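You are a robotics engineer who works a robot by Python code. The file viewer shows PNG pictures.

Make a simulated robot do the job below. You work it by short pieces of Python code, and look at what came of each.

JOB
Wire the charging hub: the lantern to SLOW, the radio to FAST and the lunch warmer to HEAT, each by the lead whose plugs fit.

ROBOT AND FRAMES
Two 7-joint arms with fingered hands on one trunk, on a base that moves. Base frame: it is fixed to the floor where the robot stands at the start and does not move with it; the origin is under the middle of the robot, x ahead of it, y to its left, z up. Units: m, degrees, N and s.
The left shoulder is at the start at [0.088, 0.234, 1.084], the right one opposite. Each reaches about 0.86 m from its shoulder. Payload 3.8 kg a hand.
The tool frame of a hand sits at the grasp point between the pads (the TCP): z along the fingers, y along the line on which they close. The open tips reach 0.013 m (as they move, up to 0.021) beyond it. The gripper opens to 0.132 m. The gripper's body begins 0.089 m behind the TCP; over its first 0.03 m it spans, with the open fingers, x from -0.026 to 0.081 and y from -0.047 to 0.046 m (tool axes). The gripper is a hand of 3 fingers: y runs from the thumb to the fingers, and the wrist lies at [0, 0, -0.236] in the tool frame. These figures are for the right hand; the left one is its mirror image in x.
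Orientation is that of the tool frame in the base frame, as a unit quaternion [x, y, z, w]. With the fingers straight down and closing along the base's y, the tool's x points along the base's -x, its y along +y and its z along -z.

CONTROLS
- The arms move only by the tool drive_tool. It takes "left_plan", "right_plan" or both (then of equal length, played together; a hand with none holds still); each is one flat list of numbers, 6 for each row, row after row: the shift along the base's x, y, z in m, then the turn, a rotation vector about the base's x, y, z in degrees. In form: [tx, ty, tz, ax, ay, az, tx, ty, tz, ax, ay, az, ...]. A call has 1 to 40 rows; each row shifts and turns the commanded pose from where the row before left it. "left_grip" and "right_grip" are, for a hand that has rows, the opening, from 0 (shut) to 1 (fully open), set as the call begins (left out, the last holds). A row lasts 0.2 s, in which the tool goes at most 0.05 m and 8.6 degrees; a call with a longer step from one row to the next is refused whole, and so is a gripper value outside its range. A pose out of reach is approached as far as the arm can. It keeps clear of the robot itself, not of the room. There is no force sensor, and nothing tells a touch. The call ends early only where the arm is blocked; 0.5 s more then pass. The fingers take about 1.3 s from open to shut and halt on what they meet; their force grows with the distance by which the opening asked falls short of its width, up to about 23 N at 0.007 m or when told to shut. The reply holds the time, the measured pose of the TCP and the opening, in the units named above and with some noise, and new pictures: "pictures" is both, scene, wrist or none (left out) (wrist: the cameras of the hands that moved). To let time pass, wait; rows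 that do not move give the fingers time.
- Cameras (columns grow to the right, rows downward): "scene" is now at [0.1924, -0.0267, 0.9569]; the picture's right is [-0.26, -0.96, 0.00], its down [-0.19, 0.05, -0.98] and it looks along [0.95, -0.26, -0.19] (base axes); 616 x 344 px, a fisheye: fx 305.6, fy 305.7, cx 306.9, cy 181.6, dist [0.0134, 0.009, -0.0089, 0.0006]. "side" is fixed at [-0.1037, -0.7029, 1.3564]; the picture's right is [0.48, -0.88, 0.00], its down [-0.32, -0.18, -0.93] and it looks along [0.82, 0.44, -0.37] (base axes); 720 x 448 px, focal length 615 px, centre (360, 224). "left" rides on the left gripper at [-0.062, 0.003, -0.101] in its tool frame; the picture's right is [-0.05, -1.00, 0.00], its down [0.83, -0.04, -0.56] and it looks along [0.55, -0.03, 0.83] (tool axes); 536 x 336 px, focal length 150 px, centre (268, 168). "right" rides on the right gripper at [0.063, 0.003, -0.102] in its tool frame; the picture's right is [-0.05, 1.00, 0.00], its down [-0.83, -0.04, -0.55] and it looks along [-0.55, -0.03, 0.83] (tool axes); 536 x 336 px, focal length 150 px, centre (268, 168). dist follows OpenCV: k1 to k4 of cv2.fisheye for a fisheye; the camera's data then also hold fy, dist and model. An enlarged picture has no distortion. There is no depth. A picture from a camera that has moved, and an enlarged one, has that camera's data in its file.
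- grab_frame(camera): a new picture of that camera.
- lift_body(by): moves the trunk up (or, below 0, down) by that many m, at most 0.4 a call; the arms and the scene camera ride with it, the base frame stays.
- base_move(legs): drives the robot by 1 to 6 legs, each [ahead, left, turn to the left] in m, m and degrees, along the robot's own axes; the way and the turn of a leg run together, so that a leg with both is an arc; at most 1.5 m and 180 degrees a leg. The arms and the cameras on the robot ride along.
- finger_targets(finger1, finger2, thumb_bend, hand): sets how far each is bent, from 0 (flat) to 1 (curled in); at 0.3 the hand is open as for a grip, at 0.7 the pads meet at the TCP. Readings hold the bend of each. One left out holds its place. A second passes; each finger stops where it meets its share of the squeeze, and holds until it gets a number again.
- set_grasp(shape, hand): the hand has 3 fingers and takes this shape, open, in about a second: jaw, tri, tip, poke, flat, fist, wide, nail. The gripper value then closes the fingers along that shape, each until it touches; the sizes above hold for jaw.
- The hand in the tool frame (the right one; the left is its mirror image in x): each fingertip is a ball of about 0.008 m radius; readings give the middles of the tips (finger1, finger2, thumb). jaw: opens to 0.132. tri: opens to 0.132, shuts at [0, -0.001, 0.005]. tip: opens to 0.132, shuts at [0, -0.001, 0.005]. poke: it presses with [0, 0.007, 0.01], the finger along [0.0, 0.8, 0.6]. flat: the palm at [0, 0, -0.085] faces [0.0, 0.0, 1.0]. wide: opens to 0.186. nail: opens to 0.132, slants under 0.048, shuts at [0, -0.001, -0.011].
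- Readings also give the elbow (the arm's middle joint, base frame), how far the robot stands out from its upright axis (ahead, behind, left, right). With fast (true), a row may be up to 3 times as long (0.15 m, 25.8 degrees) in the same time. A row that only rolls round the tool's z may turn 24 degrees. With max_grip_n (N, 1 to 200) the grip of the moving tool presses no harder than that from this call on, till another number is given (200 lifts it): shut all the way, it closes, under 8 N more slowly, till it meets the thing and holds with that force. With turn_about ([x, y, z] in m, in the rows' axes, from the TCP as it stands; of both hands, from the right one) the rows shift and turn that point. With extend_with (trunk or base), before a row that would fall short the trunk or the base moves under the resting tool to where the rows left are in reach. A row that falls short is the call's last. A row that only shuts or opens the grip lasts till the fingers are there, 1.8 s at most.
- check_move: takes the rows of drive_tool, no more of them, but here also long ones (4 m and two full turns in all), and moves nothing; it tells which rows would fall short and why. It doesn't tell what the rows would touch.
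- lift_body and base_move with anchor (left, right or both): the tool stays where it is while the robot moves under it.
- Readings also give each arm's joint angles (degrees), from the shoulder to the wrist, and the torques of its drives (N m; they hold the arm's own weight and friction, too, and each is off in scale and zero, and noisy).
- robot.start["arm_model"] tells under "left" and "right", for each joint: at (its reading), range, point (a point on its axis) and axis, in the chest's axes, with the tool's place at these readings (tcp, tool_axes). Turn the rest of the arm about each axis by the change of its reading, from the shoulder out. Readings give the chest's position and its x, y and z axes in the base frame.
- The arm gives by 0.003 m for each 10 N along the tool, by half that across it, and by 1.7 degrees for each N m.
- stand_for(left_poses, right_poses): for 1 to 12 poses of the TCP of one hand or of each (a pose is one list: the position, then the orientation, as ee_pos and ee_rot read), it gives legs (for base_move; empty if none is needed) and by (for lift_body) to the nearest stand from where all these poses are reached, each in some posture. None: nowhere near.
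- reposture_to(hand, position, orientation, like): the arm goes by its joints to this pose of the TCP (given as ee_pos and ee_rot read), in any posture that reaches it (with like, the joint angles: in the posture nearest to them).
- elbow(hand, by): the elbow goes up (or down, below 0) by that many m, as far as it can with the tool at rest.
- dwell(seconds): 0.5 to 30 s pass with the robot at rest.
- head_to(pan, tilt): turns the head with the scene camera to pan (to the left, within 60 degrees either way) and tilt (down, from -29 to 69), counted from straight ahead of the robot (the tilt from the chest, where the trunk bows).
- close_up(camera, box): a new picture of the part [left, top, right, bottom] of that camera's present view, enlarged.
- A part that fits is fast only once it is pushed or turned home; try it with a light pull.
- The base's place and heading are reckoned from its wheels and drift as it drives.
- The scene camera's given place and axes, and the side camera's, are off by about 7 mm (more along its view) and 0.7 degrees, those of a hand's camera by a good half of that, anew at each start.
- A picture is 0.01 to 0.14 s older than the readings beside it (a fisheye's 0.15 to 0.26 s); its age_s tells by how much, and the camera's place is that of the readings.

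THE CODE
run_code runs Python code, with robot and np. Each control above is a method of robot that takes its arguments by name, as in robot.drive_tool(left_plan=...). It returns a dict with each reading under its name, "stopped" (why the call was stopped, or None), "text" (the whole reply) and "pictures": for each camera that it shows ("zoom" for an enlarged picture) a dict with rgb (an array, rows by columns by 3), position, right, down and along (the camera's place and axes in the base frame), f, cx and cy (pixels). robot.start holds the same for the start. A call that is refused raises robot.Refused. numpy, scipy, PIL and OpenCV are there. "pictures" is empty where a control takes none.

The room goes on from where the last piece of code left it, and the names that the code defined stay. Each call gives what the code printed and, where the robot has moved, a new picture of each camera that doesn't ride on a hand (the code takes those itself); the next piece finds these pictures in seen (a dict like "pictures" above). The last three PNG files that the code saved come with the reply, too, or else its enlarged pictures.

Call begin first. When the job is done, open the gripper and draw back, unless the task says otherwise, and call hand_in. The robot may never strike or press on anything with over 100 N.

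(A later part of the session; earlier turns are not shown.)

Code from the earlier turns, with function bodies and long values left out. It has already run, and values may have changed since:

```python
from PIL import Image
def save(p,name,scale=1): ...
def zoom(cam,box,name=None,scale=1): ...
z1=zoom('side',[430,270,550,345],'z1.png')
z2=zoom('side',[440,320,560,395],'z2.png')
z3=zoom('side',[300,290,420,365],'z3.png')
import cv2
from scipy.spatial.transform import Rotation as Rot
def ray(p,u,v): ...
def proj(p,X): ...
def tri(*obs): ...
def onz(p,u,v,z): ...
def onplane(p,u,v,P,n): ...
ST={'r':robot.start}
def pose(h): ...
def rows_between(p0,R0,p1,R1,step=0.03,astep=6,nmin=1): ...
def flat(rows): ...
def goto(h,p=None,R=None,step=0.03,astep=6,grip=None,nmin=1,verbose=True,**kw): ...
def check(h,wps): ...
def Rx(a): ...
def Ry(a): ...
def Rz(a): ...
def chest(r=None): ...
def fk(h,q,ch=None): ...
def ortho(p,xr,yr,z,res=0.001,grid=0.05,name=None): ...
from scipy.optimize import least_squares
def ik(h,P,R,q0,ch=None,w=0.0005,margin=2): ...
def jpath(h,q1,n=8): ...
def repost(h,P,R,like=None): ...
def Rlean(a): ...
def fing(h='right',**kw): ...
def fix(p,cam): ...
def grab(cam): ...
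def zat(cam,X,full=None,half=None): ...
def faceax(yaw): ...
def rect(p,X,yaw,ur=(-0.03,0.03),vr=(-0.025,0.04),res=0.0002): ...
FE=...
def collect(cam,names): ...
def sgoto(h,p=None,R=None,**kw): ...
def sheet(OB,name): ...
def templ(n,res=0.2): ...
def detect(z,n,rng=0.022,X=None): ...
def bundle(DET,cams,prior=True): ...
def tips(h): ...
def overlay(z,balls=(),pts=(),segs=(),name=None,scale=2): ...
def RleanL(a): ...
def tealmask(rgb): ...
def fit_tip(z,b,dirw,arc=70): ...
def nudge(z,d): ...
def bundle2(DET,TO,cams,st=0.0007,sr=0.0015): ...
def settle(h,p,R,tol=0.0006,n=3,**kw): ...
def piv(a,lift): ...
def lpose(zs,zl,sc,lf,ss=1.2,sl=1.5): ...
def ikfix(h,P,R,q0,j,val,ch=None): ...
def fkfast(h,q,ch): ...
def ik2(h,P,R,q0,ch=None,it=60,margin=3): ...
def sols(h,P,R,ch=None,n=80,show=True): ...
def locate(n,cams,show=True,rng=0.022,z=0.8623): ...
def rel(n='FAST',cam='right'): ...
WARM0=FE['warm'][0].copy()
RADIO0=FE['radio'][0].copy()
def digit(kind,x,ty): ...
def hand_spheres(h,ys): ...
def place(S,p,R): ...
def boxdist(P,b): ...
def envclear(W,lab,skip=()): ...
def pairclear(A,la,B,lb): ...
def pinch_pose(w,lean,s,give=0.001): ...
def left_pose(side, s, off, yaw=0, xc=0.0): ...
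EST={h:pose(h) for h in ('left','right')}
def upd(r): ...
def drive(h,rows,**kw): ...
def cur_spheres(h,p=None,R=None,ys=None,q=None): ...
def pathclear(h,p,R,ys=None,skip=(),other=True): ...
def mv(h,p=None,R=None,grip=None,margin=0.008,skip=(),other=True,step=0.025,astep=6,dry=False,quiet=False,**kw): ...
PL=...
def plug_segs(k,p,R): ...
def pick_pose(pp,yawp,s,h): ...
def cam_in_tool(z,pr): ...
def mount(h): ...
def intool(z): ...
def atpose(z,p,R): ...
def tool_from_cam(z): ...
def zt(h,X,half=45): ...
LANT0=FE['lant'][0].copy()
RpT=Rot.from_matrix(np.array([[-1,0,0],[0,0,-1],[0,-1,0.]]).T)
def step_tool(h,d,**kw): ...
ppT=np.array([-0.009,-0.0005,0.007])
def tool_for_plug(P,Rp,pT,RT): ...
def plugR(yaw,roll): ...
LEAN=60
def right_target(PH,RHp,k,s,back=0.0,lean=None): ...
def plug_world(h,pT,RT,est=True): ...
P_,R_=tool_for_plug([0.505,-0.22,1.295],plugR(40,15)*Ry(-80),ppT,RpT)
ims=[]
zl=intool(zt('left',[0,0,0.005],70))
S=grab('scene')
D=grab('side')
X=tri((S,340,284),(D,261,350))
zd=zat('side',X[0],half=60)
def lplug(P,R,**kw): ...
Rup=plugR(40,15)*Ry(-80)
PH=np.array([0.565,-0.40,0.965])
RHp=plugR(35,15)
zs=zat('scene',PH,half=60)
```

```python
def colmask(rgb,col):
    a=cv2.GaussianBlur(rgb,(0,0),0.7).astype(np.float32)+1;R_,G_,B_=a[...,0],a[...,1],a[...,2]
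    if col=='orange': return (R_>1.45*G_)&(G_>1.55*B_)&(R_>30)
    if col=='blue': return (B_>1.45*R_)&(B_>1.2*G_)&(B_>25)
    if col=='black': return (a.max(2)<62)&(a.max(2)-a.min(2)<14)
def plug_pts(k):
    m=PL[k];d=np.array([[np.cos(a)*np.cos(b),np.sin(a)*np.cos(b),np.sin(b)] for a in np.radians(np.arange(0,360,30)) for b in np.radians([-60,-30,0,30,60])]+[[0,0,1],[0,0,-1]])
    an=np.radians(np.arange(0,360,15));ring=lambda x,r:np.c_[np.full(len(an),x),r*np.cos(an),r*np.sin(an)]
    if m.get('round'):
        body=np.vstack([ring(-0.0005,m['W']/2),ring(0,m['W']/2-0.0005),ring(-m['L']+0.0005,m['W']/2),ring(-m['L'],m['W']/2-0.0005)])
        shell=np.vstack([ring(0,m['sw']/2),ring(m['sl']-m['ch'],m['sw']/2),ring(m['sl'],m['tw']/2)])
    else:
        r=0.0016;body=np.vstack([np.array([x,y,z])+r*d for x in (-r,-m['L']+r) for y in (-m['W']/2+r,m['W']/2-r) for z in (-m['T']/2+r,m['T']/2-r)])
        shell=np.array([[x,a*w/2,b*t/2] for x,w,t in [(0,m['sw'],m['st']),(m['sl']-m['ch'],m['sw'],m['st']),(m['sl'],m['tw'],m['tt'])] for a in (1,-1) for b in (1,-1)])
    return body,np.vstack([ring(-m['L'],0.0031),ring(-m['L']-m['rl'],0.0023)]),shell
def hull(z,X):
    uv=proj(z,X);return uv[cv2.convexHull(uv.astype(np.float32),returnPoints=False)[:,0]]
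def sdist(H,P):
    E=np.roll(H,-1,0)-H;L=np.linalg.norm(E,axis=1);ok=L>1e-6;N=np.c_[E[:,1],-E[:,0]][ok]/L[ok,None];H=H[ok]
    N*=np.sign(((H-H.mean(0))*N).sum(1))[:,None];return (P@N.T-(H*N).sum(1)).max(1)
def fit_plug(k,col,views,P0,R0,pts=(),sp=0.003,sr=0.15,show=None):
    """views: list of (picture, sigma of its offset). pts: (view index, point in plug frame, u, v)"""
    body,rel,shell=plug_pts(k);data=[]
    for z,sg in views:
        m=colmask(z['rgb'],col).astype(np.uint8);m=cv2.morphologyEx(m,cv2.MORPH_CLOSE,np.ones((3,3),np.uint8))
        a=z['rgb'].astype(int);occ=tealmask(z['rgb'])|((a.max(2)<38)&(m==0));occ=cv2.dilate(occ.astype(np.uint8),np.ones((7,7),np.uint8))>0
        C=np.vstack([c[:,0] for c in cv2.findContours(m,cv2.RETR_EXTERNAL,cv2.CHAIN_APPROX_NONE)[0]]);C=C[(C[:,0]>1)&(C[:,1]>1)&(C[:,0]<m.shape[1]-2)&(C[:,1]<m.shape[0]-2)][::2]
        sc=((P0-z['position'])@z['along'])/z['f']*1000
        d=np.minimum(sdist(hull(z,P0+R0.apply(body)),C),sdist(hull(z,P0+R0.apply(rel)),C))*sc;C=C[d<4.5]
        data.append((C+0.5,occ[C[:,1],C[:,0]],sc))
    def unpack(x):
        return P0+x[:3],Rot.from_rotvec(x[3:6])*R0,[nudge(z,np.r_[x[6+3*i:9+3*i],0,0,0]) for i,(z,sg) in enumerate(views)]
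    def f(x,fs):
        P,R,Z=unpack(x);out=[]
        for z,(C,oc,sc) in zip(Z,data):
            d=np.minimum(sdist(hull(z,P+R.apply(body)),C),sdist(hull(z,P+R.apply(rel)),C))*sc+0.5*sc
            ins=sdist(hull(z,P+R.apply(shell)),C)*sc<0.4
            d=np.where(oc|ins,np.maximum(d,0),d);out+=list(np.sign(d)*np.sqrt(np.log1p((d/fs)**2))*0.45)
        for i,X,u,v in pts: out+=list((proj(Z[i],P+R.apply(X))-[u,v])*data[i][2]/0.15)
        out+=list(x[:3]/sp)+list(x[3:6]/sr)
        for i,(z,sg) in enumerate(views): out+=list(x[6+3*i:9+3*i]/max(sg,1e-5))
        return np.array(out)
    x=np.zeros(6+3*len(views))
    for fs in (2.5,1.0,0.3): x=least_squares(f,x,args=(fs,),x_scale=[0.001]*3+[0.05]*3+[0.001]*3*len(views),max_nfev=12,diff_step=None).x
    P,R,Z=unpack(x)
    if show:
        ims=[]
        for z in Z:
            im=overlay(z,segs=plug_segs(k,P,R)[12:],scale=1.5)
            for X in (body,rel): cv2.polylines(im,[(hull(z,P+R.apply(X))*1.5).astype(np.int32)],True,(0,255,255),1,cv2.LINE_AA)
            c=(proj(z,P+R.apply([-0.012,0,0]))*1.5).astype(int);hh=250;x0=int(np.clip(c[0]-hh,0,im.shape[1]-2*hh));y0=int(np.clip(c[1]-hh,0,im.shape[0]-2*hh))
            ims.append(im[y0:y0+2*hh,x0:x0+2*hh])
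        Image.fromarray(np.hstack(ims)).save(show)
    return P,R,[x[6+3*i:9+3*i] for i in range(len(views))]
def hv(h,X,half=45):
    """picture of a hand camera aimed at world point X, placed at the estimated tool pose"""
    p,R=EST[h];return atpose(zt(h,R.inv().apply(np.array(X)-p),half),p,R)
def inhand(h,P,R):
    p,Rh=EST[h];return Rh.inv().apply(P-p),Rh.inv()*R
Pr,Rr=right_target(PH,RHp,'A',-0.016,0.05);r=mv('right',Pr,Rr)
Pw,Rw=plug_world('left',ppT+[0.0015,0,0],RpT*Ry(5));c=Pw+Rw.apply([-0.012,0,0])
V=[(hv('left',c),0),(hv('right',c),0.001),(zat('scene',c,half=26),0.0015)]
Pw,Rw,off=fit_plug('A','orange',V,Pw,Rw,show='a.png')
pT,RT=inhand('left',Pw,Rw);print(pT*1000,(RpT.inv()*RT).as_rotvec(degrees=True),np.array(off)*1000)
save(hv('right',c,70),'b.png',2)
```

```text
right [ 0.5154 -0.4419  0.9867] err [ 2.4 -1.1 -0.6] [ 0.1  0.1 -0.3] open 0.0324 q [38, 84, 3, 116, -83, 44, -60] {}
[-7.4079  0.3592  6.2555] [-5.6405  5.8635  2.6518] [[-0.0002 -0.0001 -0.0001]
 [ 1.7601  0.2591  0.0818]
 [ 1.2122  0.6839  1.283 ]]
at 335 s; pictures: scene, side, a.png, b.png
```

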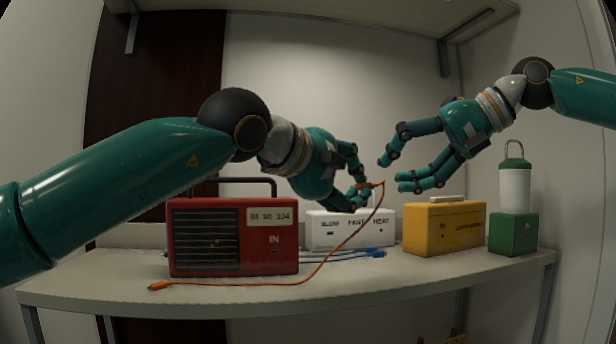

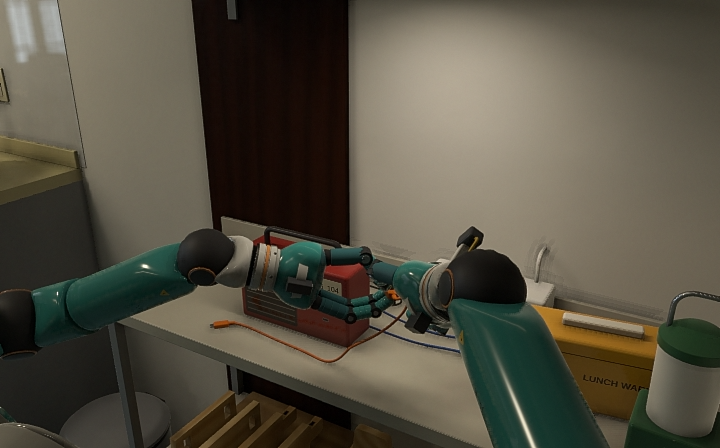

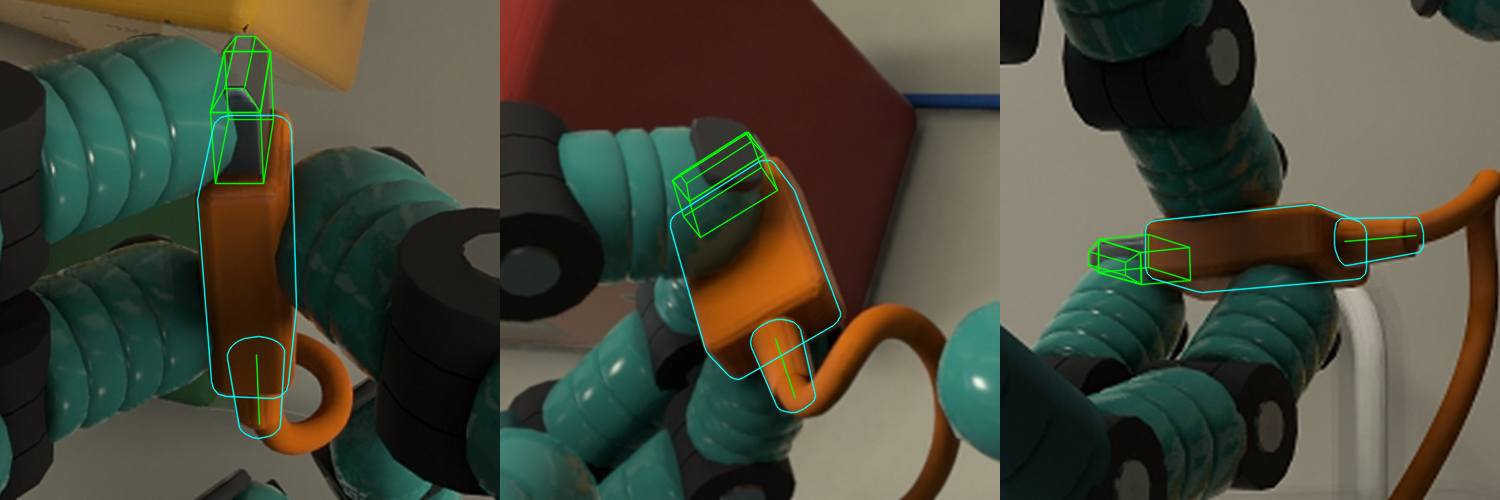

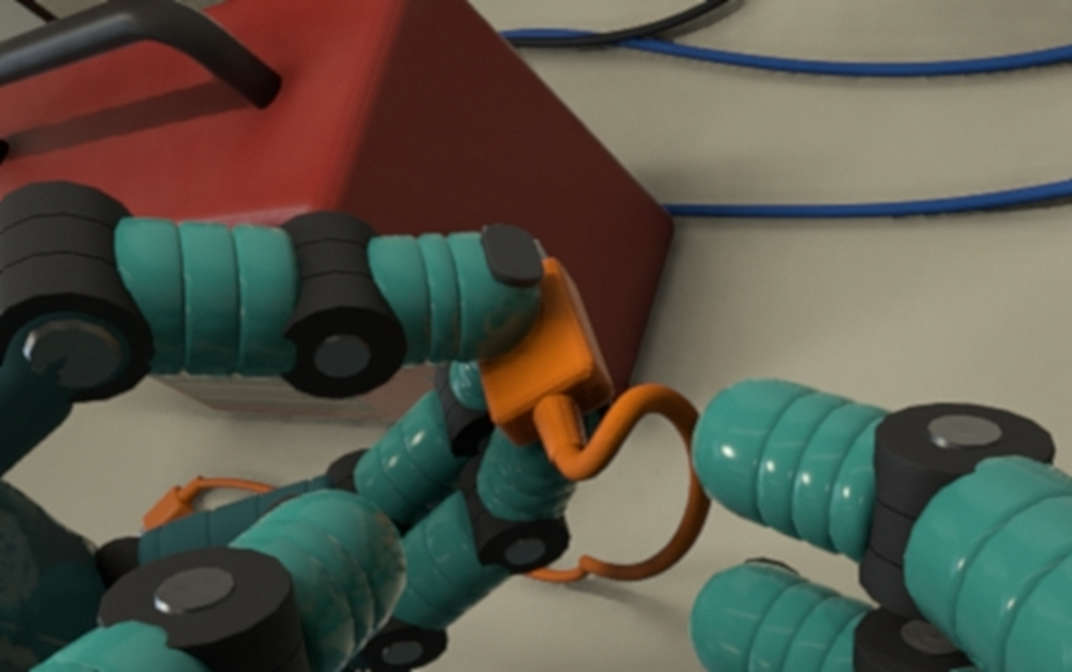

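```python
zb=hv('right',c,70);zb=nudge(zb,np.r_[off[1],0,0,0]);zs2=nudge(zs,np.r_[off[2],0,0,0])
K=[tri((zb,650/2,398/2),(zs2,612/1.4,394/1.4)),tri((zb,695/2,430/2),(zs2,609/1.4,450/1.4)),tri((zb,700/2,490/2),(zs2,570/1.4,585/1.4))]
for k_ in K: print((Rw.inv().apply(k_[0]-Pw)*1000).round(),k_[1])
CAB=[Pw+Rw.apply([-0.0355,0,0])]+[k_[0] for k_ in K]
CS=np.array([list(a+(b-a)*t)+[0.002] for a,b in zip(CAB[:-1],CAB[1:]) for t in np.linspace(0,1,6)])
BL_,lbl,_=cur_spheres('left')
def hcheck(s,d,ys,k='A'):
    P_,R_=right_target(Pw,Rw,k,s);S,lr=hand_spheres('right',ys);A=place(S,P_+Rw.apply(d),R_)
    print(s,(np.array(d)*1000).round(),[(float(a),b) for a,b in pairclear(A,lr,BL_,lbl)[:3]],[(float(a),b[0]) for a,b in pairclear(A,lr,CS,['c']*len(CS))[:2]])
for d in [(-0.04,0,0.03),(-0.03,0,0.022),(-0.02,0,0.014),(-0.01,0,0.006),(-0.005,0,0.002),(0,0,0)]:
    hcheck(-0.0145,d,[0.021,0.05,0.021])
hcheck(-0.0145,(0,0,0),[0.0143,0.05,0.0143]);hcheck(-0.0165,(0,0,0),[0.0143,0.05,0.0143])
print((Rw.inv().apply(BL_[[0,11,22],:3]-Pw)*1000).round(1))
```

```text
[-39. -14.   8.] [0.0003 0.0003]
[-37. -17.  -4.] [0.0002 0.0002]
[-28. -11. -32.] [0.0025 0.0025]
-0.0145 [-40.   0.  30.] [(27.7, ('th', 'th')), (39.5, ('f1', 'th')), (42.8, ('f1', 'f2'))] [(16.2, 'f1'), (31.3, 'f2')]
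-0.0145 [-30.   0.  22.] [(16.9, ('th', 'th')), (28.9, ('f1', 'th')), (31.2, ('th', 'f2'))] [(4.8, 'f1'), (23.7, 'th')]
-0.0145 [-20.   0.  14.] [(8.0, ('th', 'th')), (19.8, ('f1', 'th')), (20.4, ('th', 'f2'))] [(-1.1, 'f1'), (17.3, 'th')]
-0.0145 [-10.   0.   6.] [(3.5, ('th', 'th')), (11.3, ('th', 'f2')), (13.5, ('f1', 'f2'))] [(3.3, 'f1'), (16.1, 'th')]
-0.0145 [-5.  0.  2.] [(3.7, ('th', 'th')), (8.0, ('th', 'f2')), (10.9, ('f1', 'f2'))] [(5.7, 'f1'), (17.8, 'f2')]
-0.0145 [0 0 0] [(2.5, ('th', 'th')), (6.9, ('th', 'f2')), (10.3, ('f1', 'f2'))] [(8.1, 'f1'), (17.5, 'f2')]
-0.0145 [0 0 0] [(0.9, ('th', 'f2')), (1.5, ('th', 'th')), (4.6, ('f1', 'th'))] [(3.8, 'f1'), (15.2, 'th')]
-0.0165 [0 0 0] [(0.6, ('th', 'f2')), (2.3, ('th', 'th')), (5.2, ('f1', 'th'))] [(2.9, 'f1'), (14.0, 'th')]
[[  5.5   1.8  -7.6]
 [-18.3   3.1 -10.8]
 [ -8.3   1.6   9.5]]
at 335 s; pictures: 784_zoom.png
```

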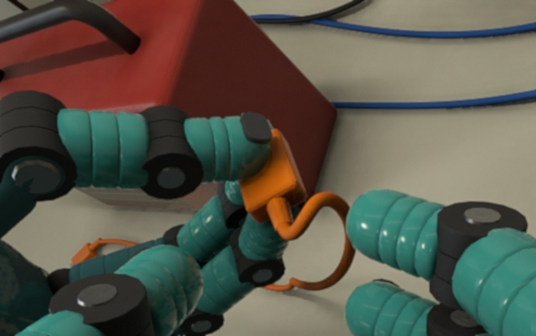

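```python
for i in range(2): r=fing(finger1=0.57,finger2=0.45,thumb_bend=0.615)
SP=-0.0155
def rgo(d,off,**kw):
    P_,R_=right_target(Pw,Rw,KP,SP);return mv('right',P_+Rw.apply(d)-off,R_,other=False,step=0.008,astep=3,**kw)
KP='A';COL='orange'
r=rgo((-0.03,0,0.022),off[1]);r=rgo((-0.012,0,0.008),off[1]);r=upd(robot.dwell(seconds=0.5))
def refit(show='a.png',scene=True):
    global Pw,Rw,off,pT,RT
    Pw,Rw=plug_world('left',pT,RT);c=Pw+Rw.apply([-0.012,0,0])
    V=[(hv('left',c),0),(hv('right',c),0.0012)]+([(zat('scene',c,half=26),0.0015)] if scene else [])
    Pw,Rw,off=fit_plug(KP,COL,V,Pw,Rw,show=show,sp=0.001,sr=0.05)
    pT,RT=inhand('left',Pw,Rw);print('in left',(pT*1000).round(1),(RpT.inv()*RT).as_rotvec(degrees=True).round(1),'offs',(np.array(off)*1000).round(1).tolist())
    p,R=EST['right'];T=p+off[1]+R.apply(np.array(ST['r']['right_fingertips']))
    print('right tips in plug frame',(Rw.inv().apply(T-Pw)*1000).round(1).tolist())
    ims=[overlay(nudge(z,np.r_[o,0,0,0]),T,scale=1) for (z,s),o in zip(V,off)]
    return V,T
V,T=refit()
zl=hv('left',c,70);zs=nudge(zat('scene',c,half=40),np.r_[off[2],0,0,0])
overlay(zl,T,name='b.png');overlay(zs,T,name='c.png',scale=1.4)
```

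```text
right bend [0.56, 0.45, 0.61] tips [[12.3, 31.9, 5.9], [-12.1, 49.2, 6.0], [0.0, -23.9, 3.9]]
right bend [0.56, 0.45, 0.61] tips [[12.3, 31.9, 5.9], [-12.1, 49.2, 6.0], [0.0, -23.9, 3.9]]
right [ 0.5234 -0.434   0.9872] err [ 0.6 -0.9 -1.2] [-0.1  0.1 -0.1] open 0.0415 q [50, 84, -6, 112, -83, 52, -64] {}
right [ 0.5342 -0.4208  0.9726] err [-0.2  0.1 -0.4] [0.  0.2 0.1] open 0.0415 q [54, 81, -10, 112, -87, 52, -62] {}
in left [-6.8  0.2  6.3] [-6.2  5.7  2.3] offs [[-0.0, -0.0, -0.0], [1.1, 1.7, -0.4], [1.1, 0.2, 1.2]]
right tips in plug frame [[-28.3, -30.4, 0.6], [-42.8, -36.8, -24.7], [-25.2, 25.7, 11.0]]
at 340 s; pictures: scene, side, a.png, b.png, c.png
```

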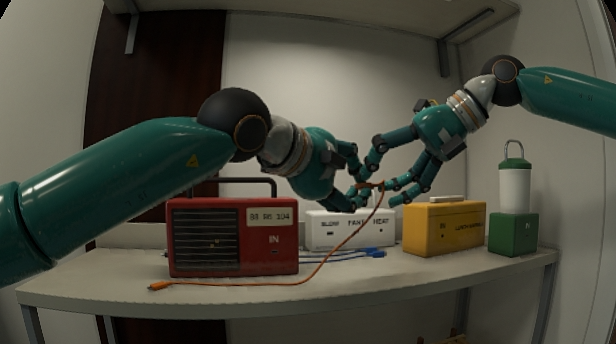

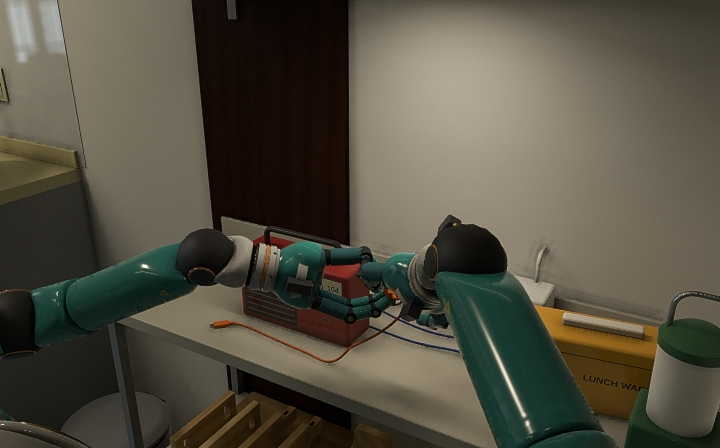

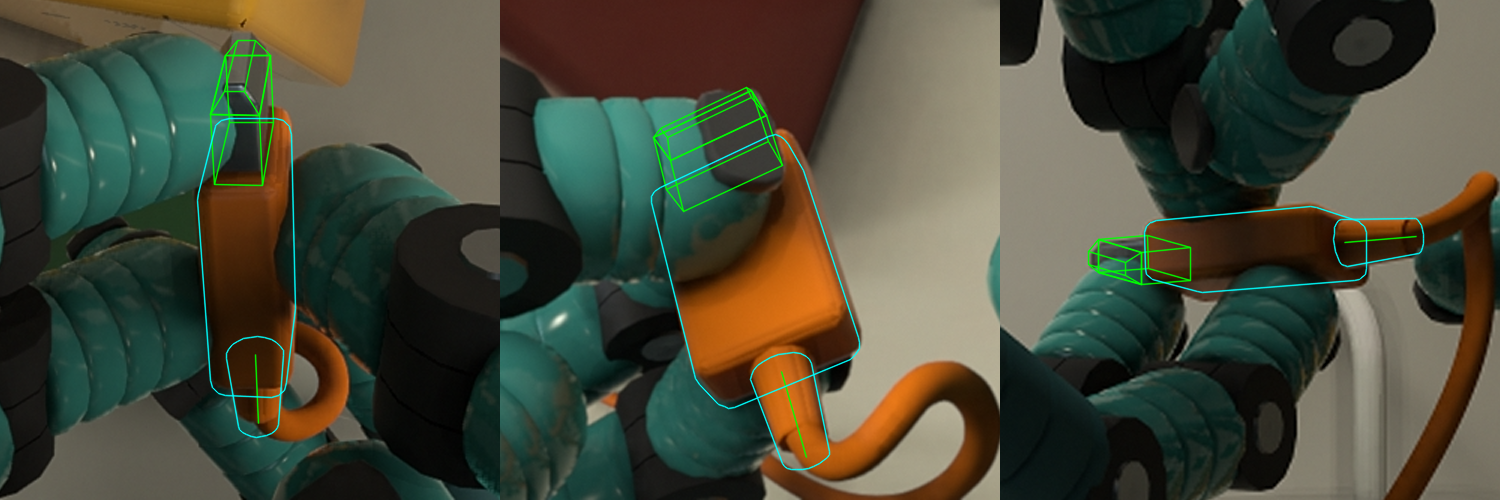

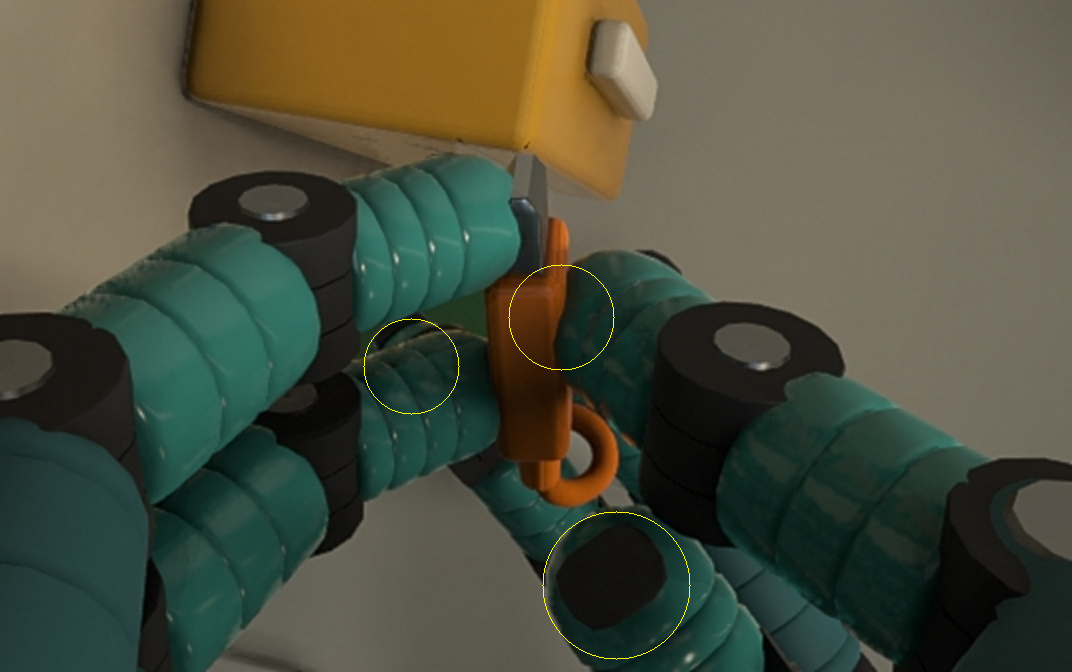

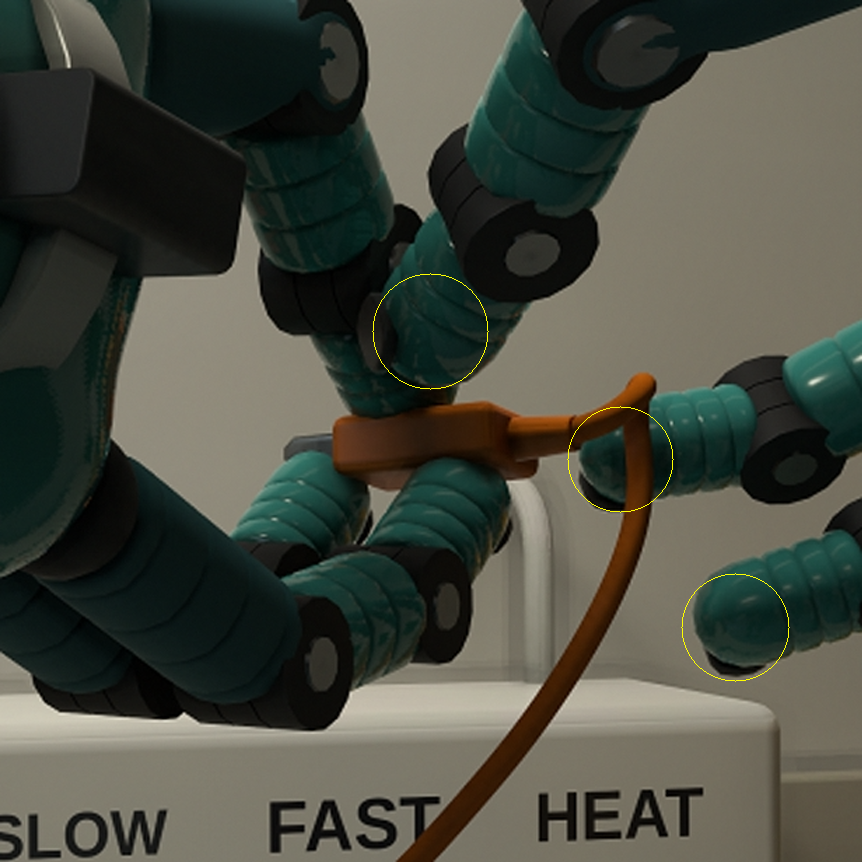

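```python
r=rgo((-0.004,0,0.0015),off[1]);r=rgo((0,0,0),off[1])
r=fing(finger1=0.64,thumb_bend=0.645);r=upd(robot.dwell(seconds=0.5))
V,T=refit()
zl=hv('left',c,50);zs=nudge(zat('scene',c,half=30),np.r_[off[2],0,0,0]);zr=nudge(hv('right',c,50),np.r_[off[1],0,0,0])
Image.fromarray(np.hstack([overlay(zl,T,scale=1.5),overlay(zr,T,scale=1.5)])).save('b.png');overlay(zs,T,name='c.png',scale=1.4)
```

```text
right [ 0.5417 -0.4162  0.9656] err [ 2.1  1.  -0.8] [ 0.  -0.4 -0.1] open 0.0415 q [54, 80, -12, 112, -90, 50, -61] {}
right [ 0.5402 -0.4142  0.9649] err [-2.3  0.5  0.4] [ 0.  -0.4 -0.1] open 0.0415 q [54, 79, -12, 112, -91, 50, -61] {}
right bend [0.64, 0.45, 0.63] tips [[11.9, 17.7, 6.3], [-12.1, 49.2, 6.0], [0.4, -18.9, 4.0]]
in left [-6.7  0.3  7.1] [-6.8  7.7  2.6] offs [[-0.0, -0.0, -0.0], [0.6, 1.3, -0.5], [0.9, 0.6, 1.9]]
right tips in plug frame [[-15.6, -17.3, -2.9], [-32.1, -36.6, -33.3], [-15.8, 20.9, 1.7]]
at 343 s; pictures: scene, side, a.png, b.png, c.png
```

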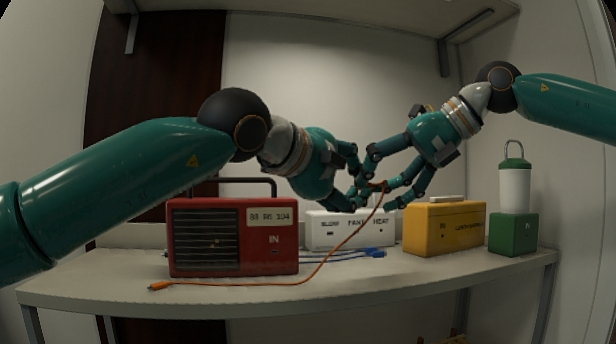

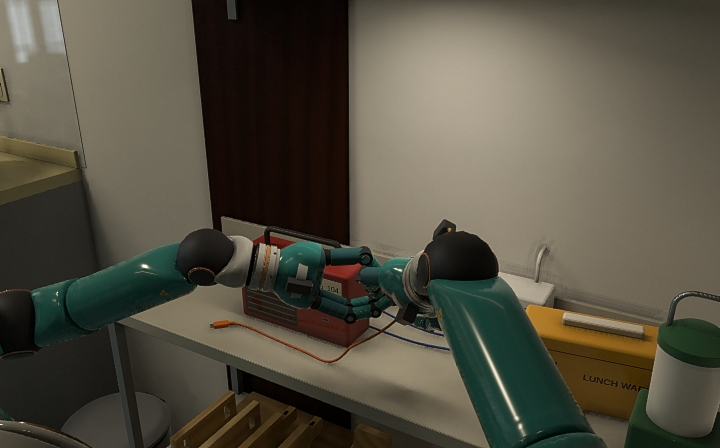

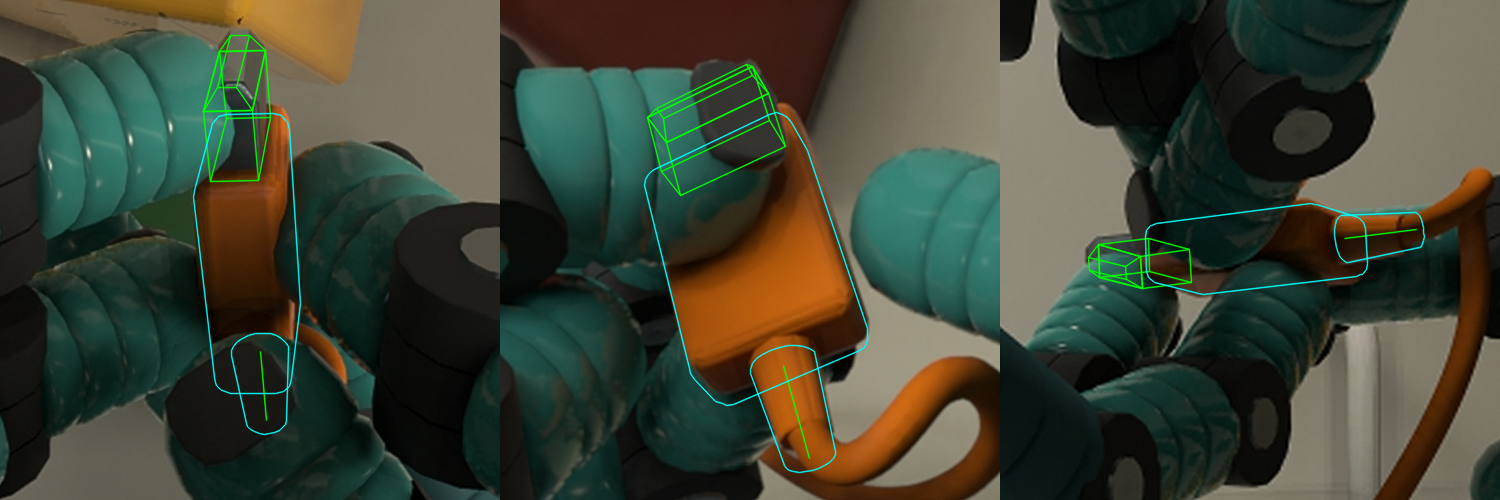

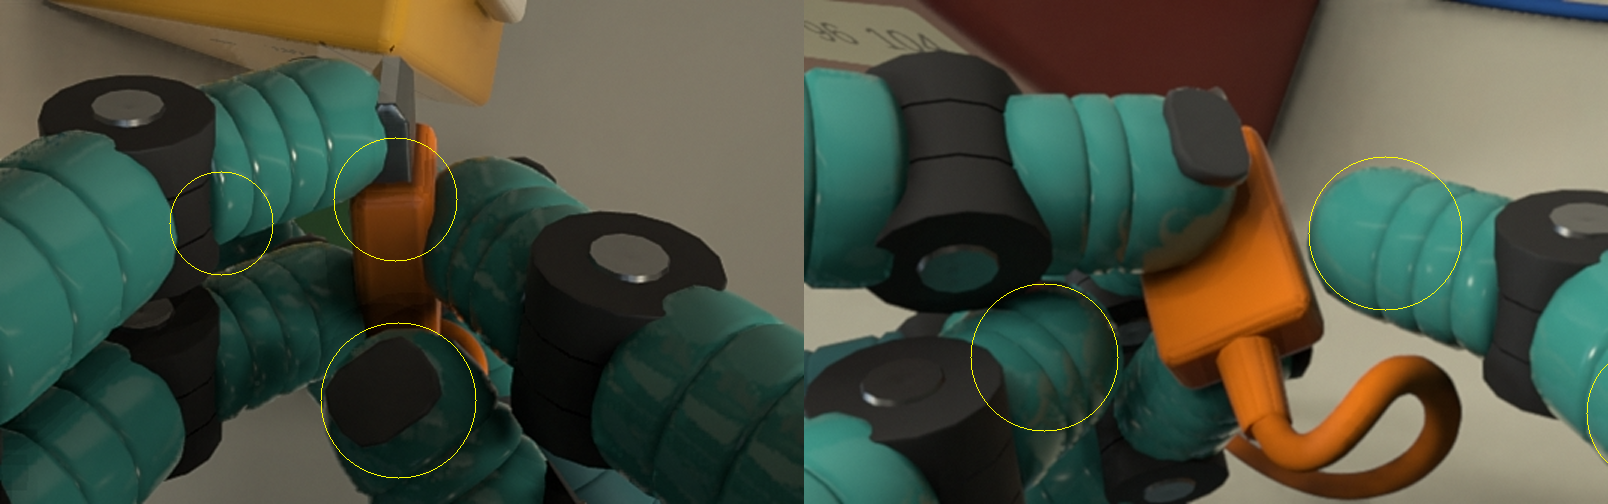

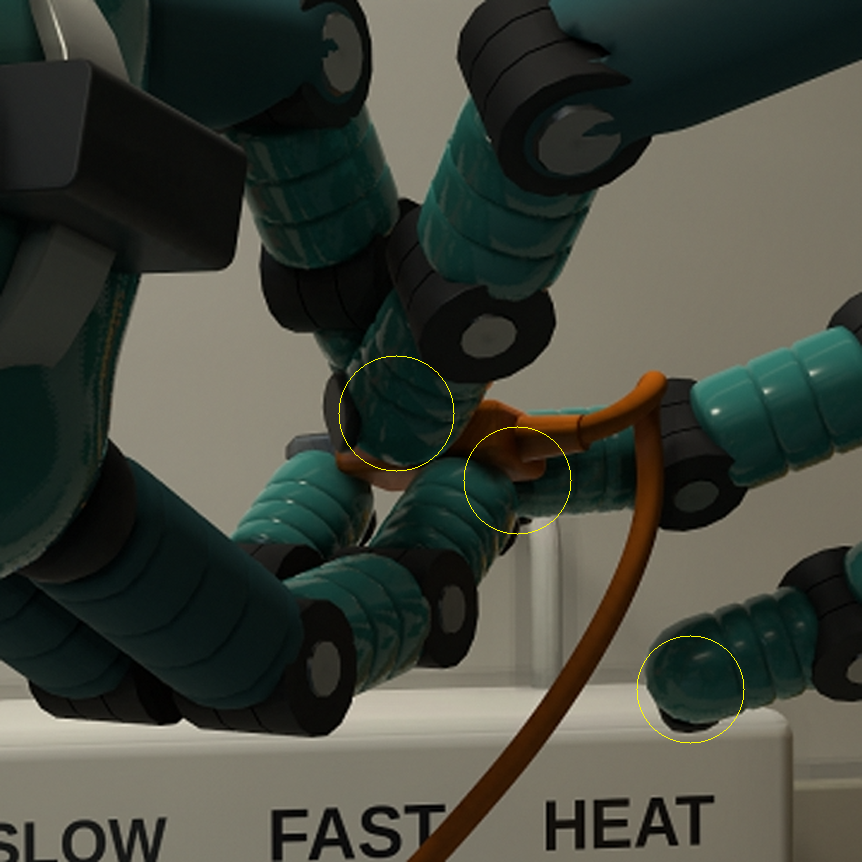

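```python
r=fing(finger1=0.76,thumb_bend=0.76);r=upd(robot.dwell(seconds=0.5));print(r['right_fingertips'],r['right_opening'],r['left_fingertips'])
a=hv('right',c,50)
r=fing('left',thumb_bend=0.60);b=hv('right',c,50);print(r['right_fingertips'])
r=fing('left',finger1=0.58,finger2=0.58,thumb_bend=0.54);print(r['right_fingertips']);d=hv('right',c,50)
Image.fromarray(np.hstack([a['rgb'],b['rgb'],d['rgb']])).save('a.png')
save(zat('scene',c,half=35),'c.png',1.4);save(hv('left',c,50),'b.png',2)
```

```text
right bend [0.65, 0.45, 0.69] tips [[11.8, 16.4, 4.5], [-12.1, 49.2, 6.0], [-0.5, -8.3, 3.3]]
[[0.0118, 0.0164, 0.0045], [-0.0121, 0.0492, 0.006], [-0.0005, -0.0083, 0.0033]] 0.013 [[-0.0122, 0.0086, 0.0044], [0.0119, 0.0094, 0.0046], [-0.0005, -0.0099, 0.0037]]
left bend [0.69, 0.69, 0.6] tips [[-11.8, 9.3, 4.3], [12.3, 10.1, 4.6], [-0.1, -24.0, 3.5]]
[[0.012, 0.0176, 0.0057], [-0.0121, 0.0492, 0.006], [-0.0001, -0.0079, 0.0023]]
left bend [0.58, 0.57, 0.54] tips [[-12.7, 29.2, 5.0], [12.3, 29.1, 4.8], [0.6, -35.0, 3.6]]
[[0.0116, 0.0182, 0.006], [-0.0121, 0.0492, 0.006], [-0.0001, -0.0079, 0.0023]]
at 346 s; pictures: scene, side, a.png, c.png, b.png
```

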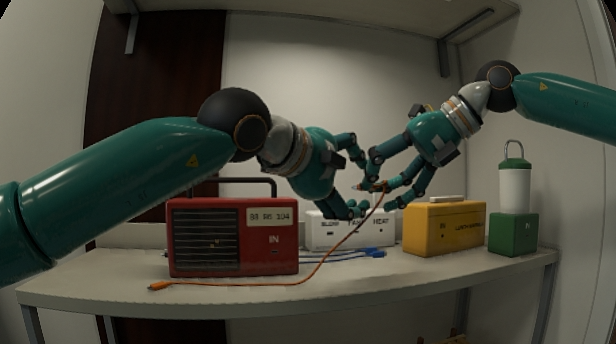

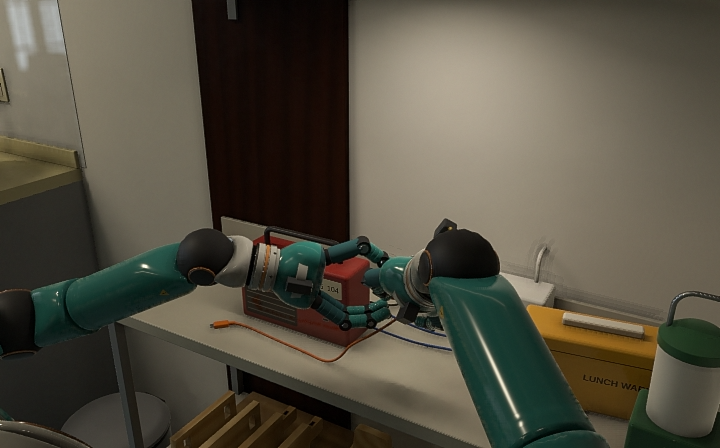

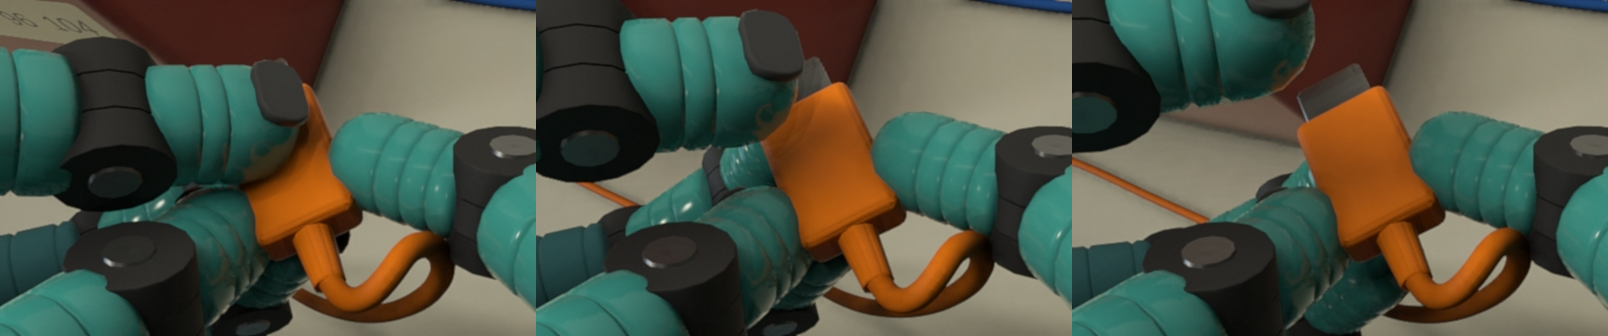

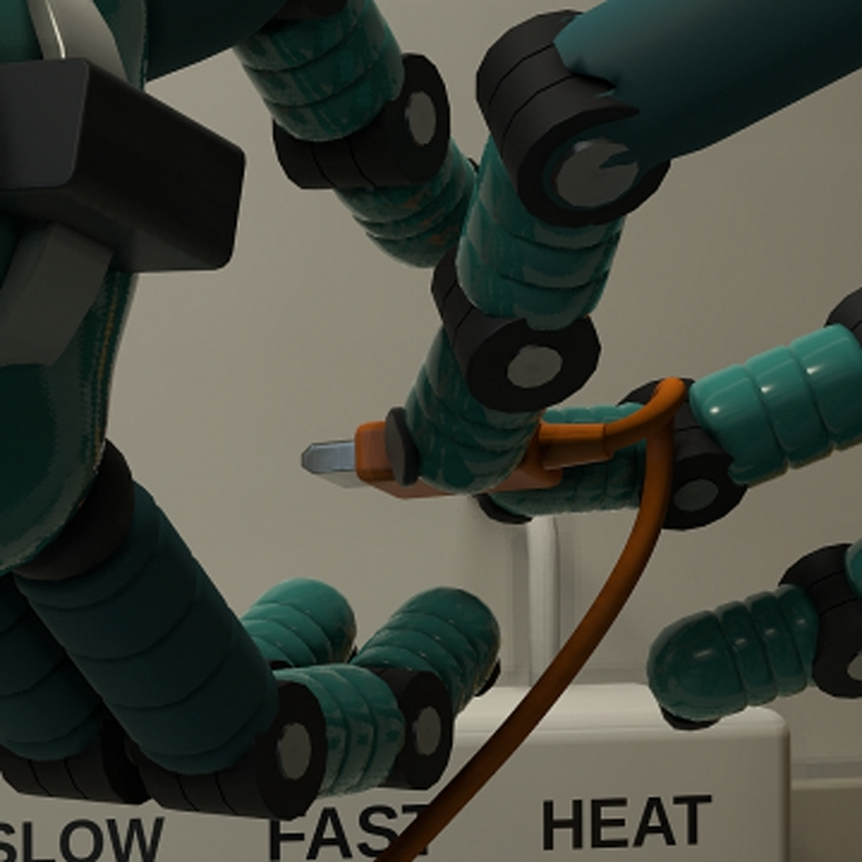

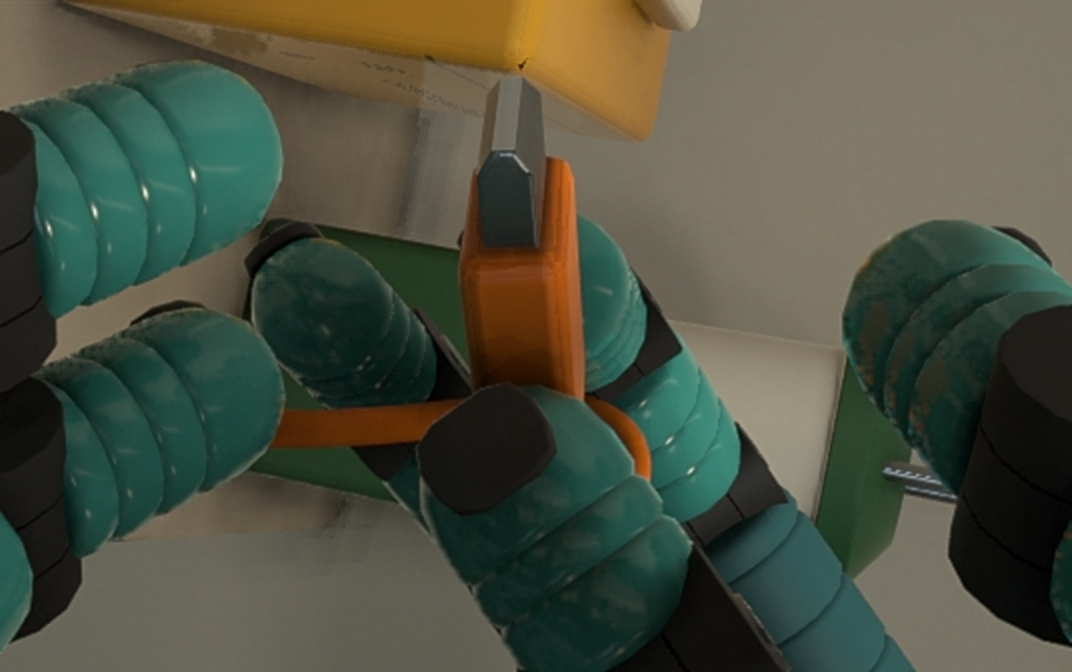

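```python
pR,RR=inhand('right',Pw-off[1]+Rw.apply([0,-0.004,0]),Rw)
r=fing(finger2=0.60)
p,R=EST['left'];r=mv('left',p+R.apply([0,0,-0.05]),R,other=False,step=0.012)
def rfit(show='a.png',views=('left','scene'),pts=(),sp=0.002,sr=0.08):
    global pR,RR,V
    Pw,Rw=plug_world('right',pR,RR);c=Pw+Rw.apply([-0.008,0,0])
    V=[(hv('right',c),0)]+([(hv('left',c),0.0012)] if 'left' in views else [])+([(zat('scene',c,half=26),0.0015)] if 'scene' in views else [])
    Pw,Rw,off=fit_plug(KP,COL,V,Pw,Rw,show=show,sp=sp,sr=sr)
    pR,RR=inhand('right',Pw,Rw);p0,R0,_,_=pinch_pose(PL[KP]['W'],LEAN,SP)
    print('in right',(pR*1000).round(2),'rot vs nominal',(R0*RR).as_rotvec(degrees=True).round(1),'offs',(np.array(off)*1000).round(1).tolist())
    print('tips in plug frame',(RR.inv().apply(np.array(ST['r']['right_fingertips'])-pR)*1000).round(1).tolist())
    return off
o_=rfit();r=upd(robot.dwell(seconds=4));o_=rfit('b.png')
```

```text
right bend [0.64, 0.59, 0.69] tips [[11.6, 18.2, 6.0], [-11.5, 24.8, 5.6], [-0.1, -7.9, 2.3]]
left [ 0.5258 -0.3598  0.9783] err [-0.2  0.7 -0.8] [-0.2  0.1  0.2] open 0.0502 q [81, 24, -40, 104, -149, 49, 26] {}
in right [14.32 -0.09 19.2 ] rot vs nominal [0.5 1.  5.4] offs [[0.0, 0.0, -0.0], [-0.7, -0.9, 0.3], [1.1, -0.1, 1.7]]
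tips in plug frame [[-17.7, -14.1, -2.1], [-29.3, -10.0, -22.7], [-18.4, 14.7, -0.7]]
in right [14.17 -0.04 19.4 ] rot vs nominal [0.5 0.9 5.4] offs [[0.0, -0.0, -0.0], [-0.8, -0.9, 0.6], [1.2, 0.1, 1.6]]
tips in plug frame [[-17.8, -14.1, -1.8], [-29.4, -10.0, -22.4], [-18.5, 14.7, -0.5]]
at 353 s; pictures: scene, side, a.png, b.png
```

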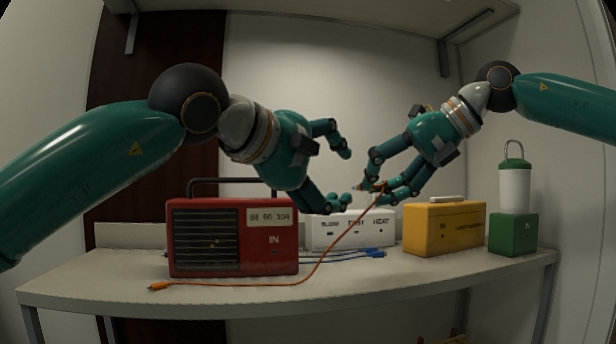

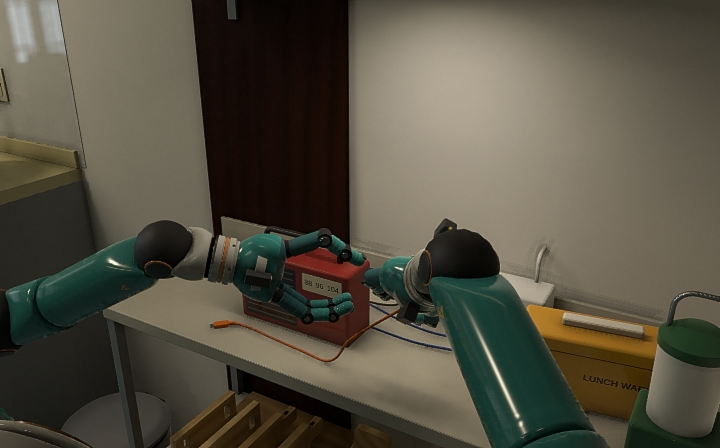

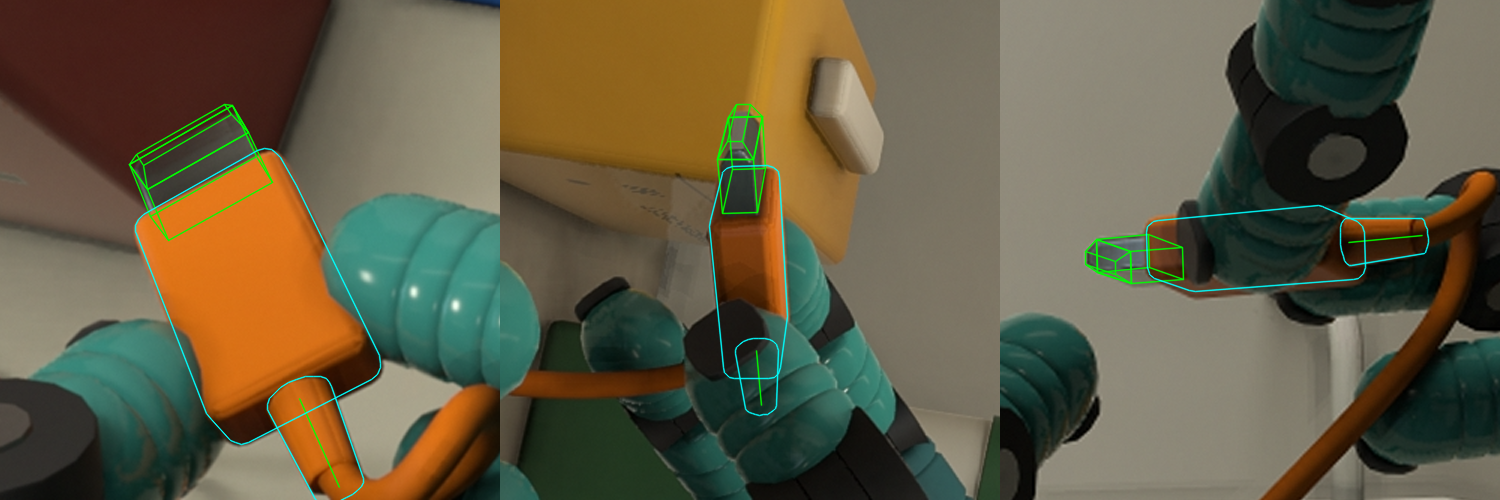

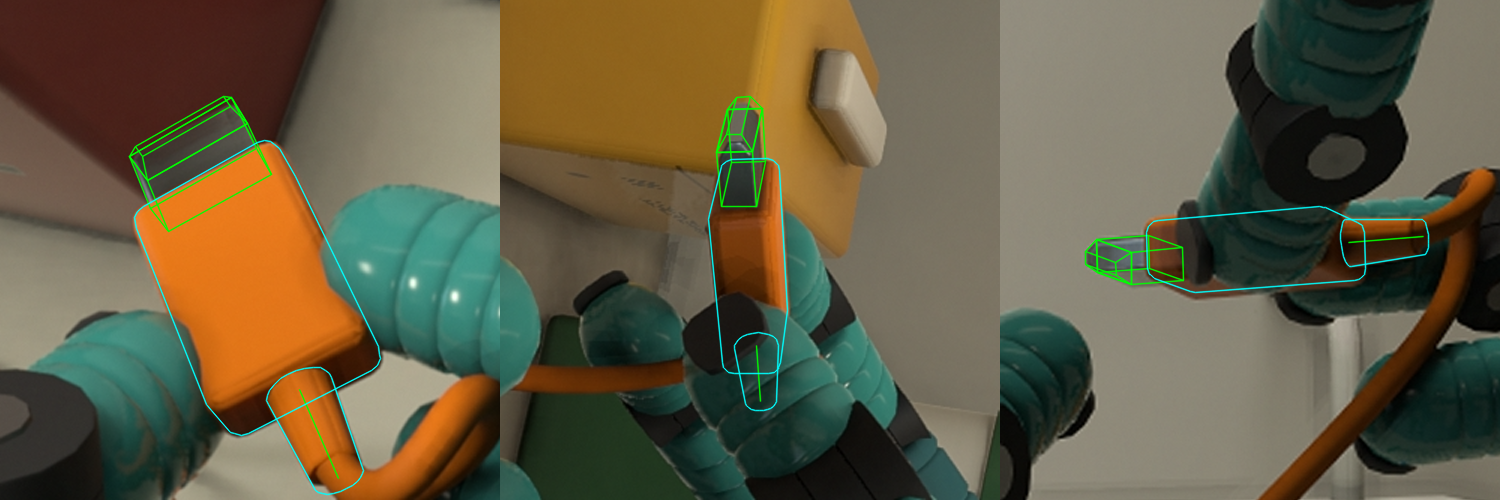

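```python
r=mv('left',[0.47,-0.22,1.06],Rz(-50)*RleanL(70),grip=0.9)
def rplug(P,R,**kw):
    P_,R_=tool_for_plug(P,R,pR,RR);return mv('right',P_,R_,**kw)
def sock_pose(n,gap,dy=0,dz=0):
    R=Rz(FE[n][1]);return FE[n][0]+R.apply([-gap-PL[KP]['sl'],dy,dz]),R
r=rplug([0.63,-0.42,0.91],plugR(10,5),step=0.015)
r=rplug(*sock_pose('SLOW',0.03),step=0.012)
r=upd(robot.head_to(pan=-20,tilt=-10))
for P_,R_ in [([0.66,-0.30,1.03],Rz(-55)*RleanL(65)),([0.66,-0.28,1.04],Rz(-70)*RleanL(75)),([0.64,-0.30,1.03],Rz(-60)*RleanL(75)*Rz(40))]:
    mv('left',P_,R_,dry=True);m=mount('left');print(np.array(P_)+R_.apply(m['position']))
save(hv('right',FE['SLOW'][0]+[-0.015,0,0],70),'a.png',2)
```

```text
left [ 0.4698 -0.2193  1.0625] err [-0.2  0.7  2.5] [-0.  -0.2 -0.1] open 0.1191 q [103, 64, -56, 130, -134, 49, -33] {}
right [ 0.6057 -0.4172  0.909 ] err [-0.6 -1.1  0.3] [-0.   0.3 -0.2] open 0.0129 q [60, 61, -24, 116, -152, 66, -12] {}
right [ 0.6769 -0.4079  0.858 ] err [ 1.   1.3 -1.2] [-0.2  0.1  0.1] open 0.0132 q [81, 58, -56, 98, -164, 66, 9] {'table': (10, 'f2', 1.0)}
NOT MOVED left {} every row is in reach
[ 0.625  -0.2448  1.1294]
NOT MOVED left {} every row is in reach
[ 0.6349 -0.2023  1.1266]
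NOT MOVED left {} every row is in reach
[ 0.5648 -0.2454  1.1043]
at 361 s; pictures: scene, side, a.png
```

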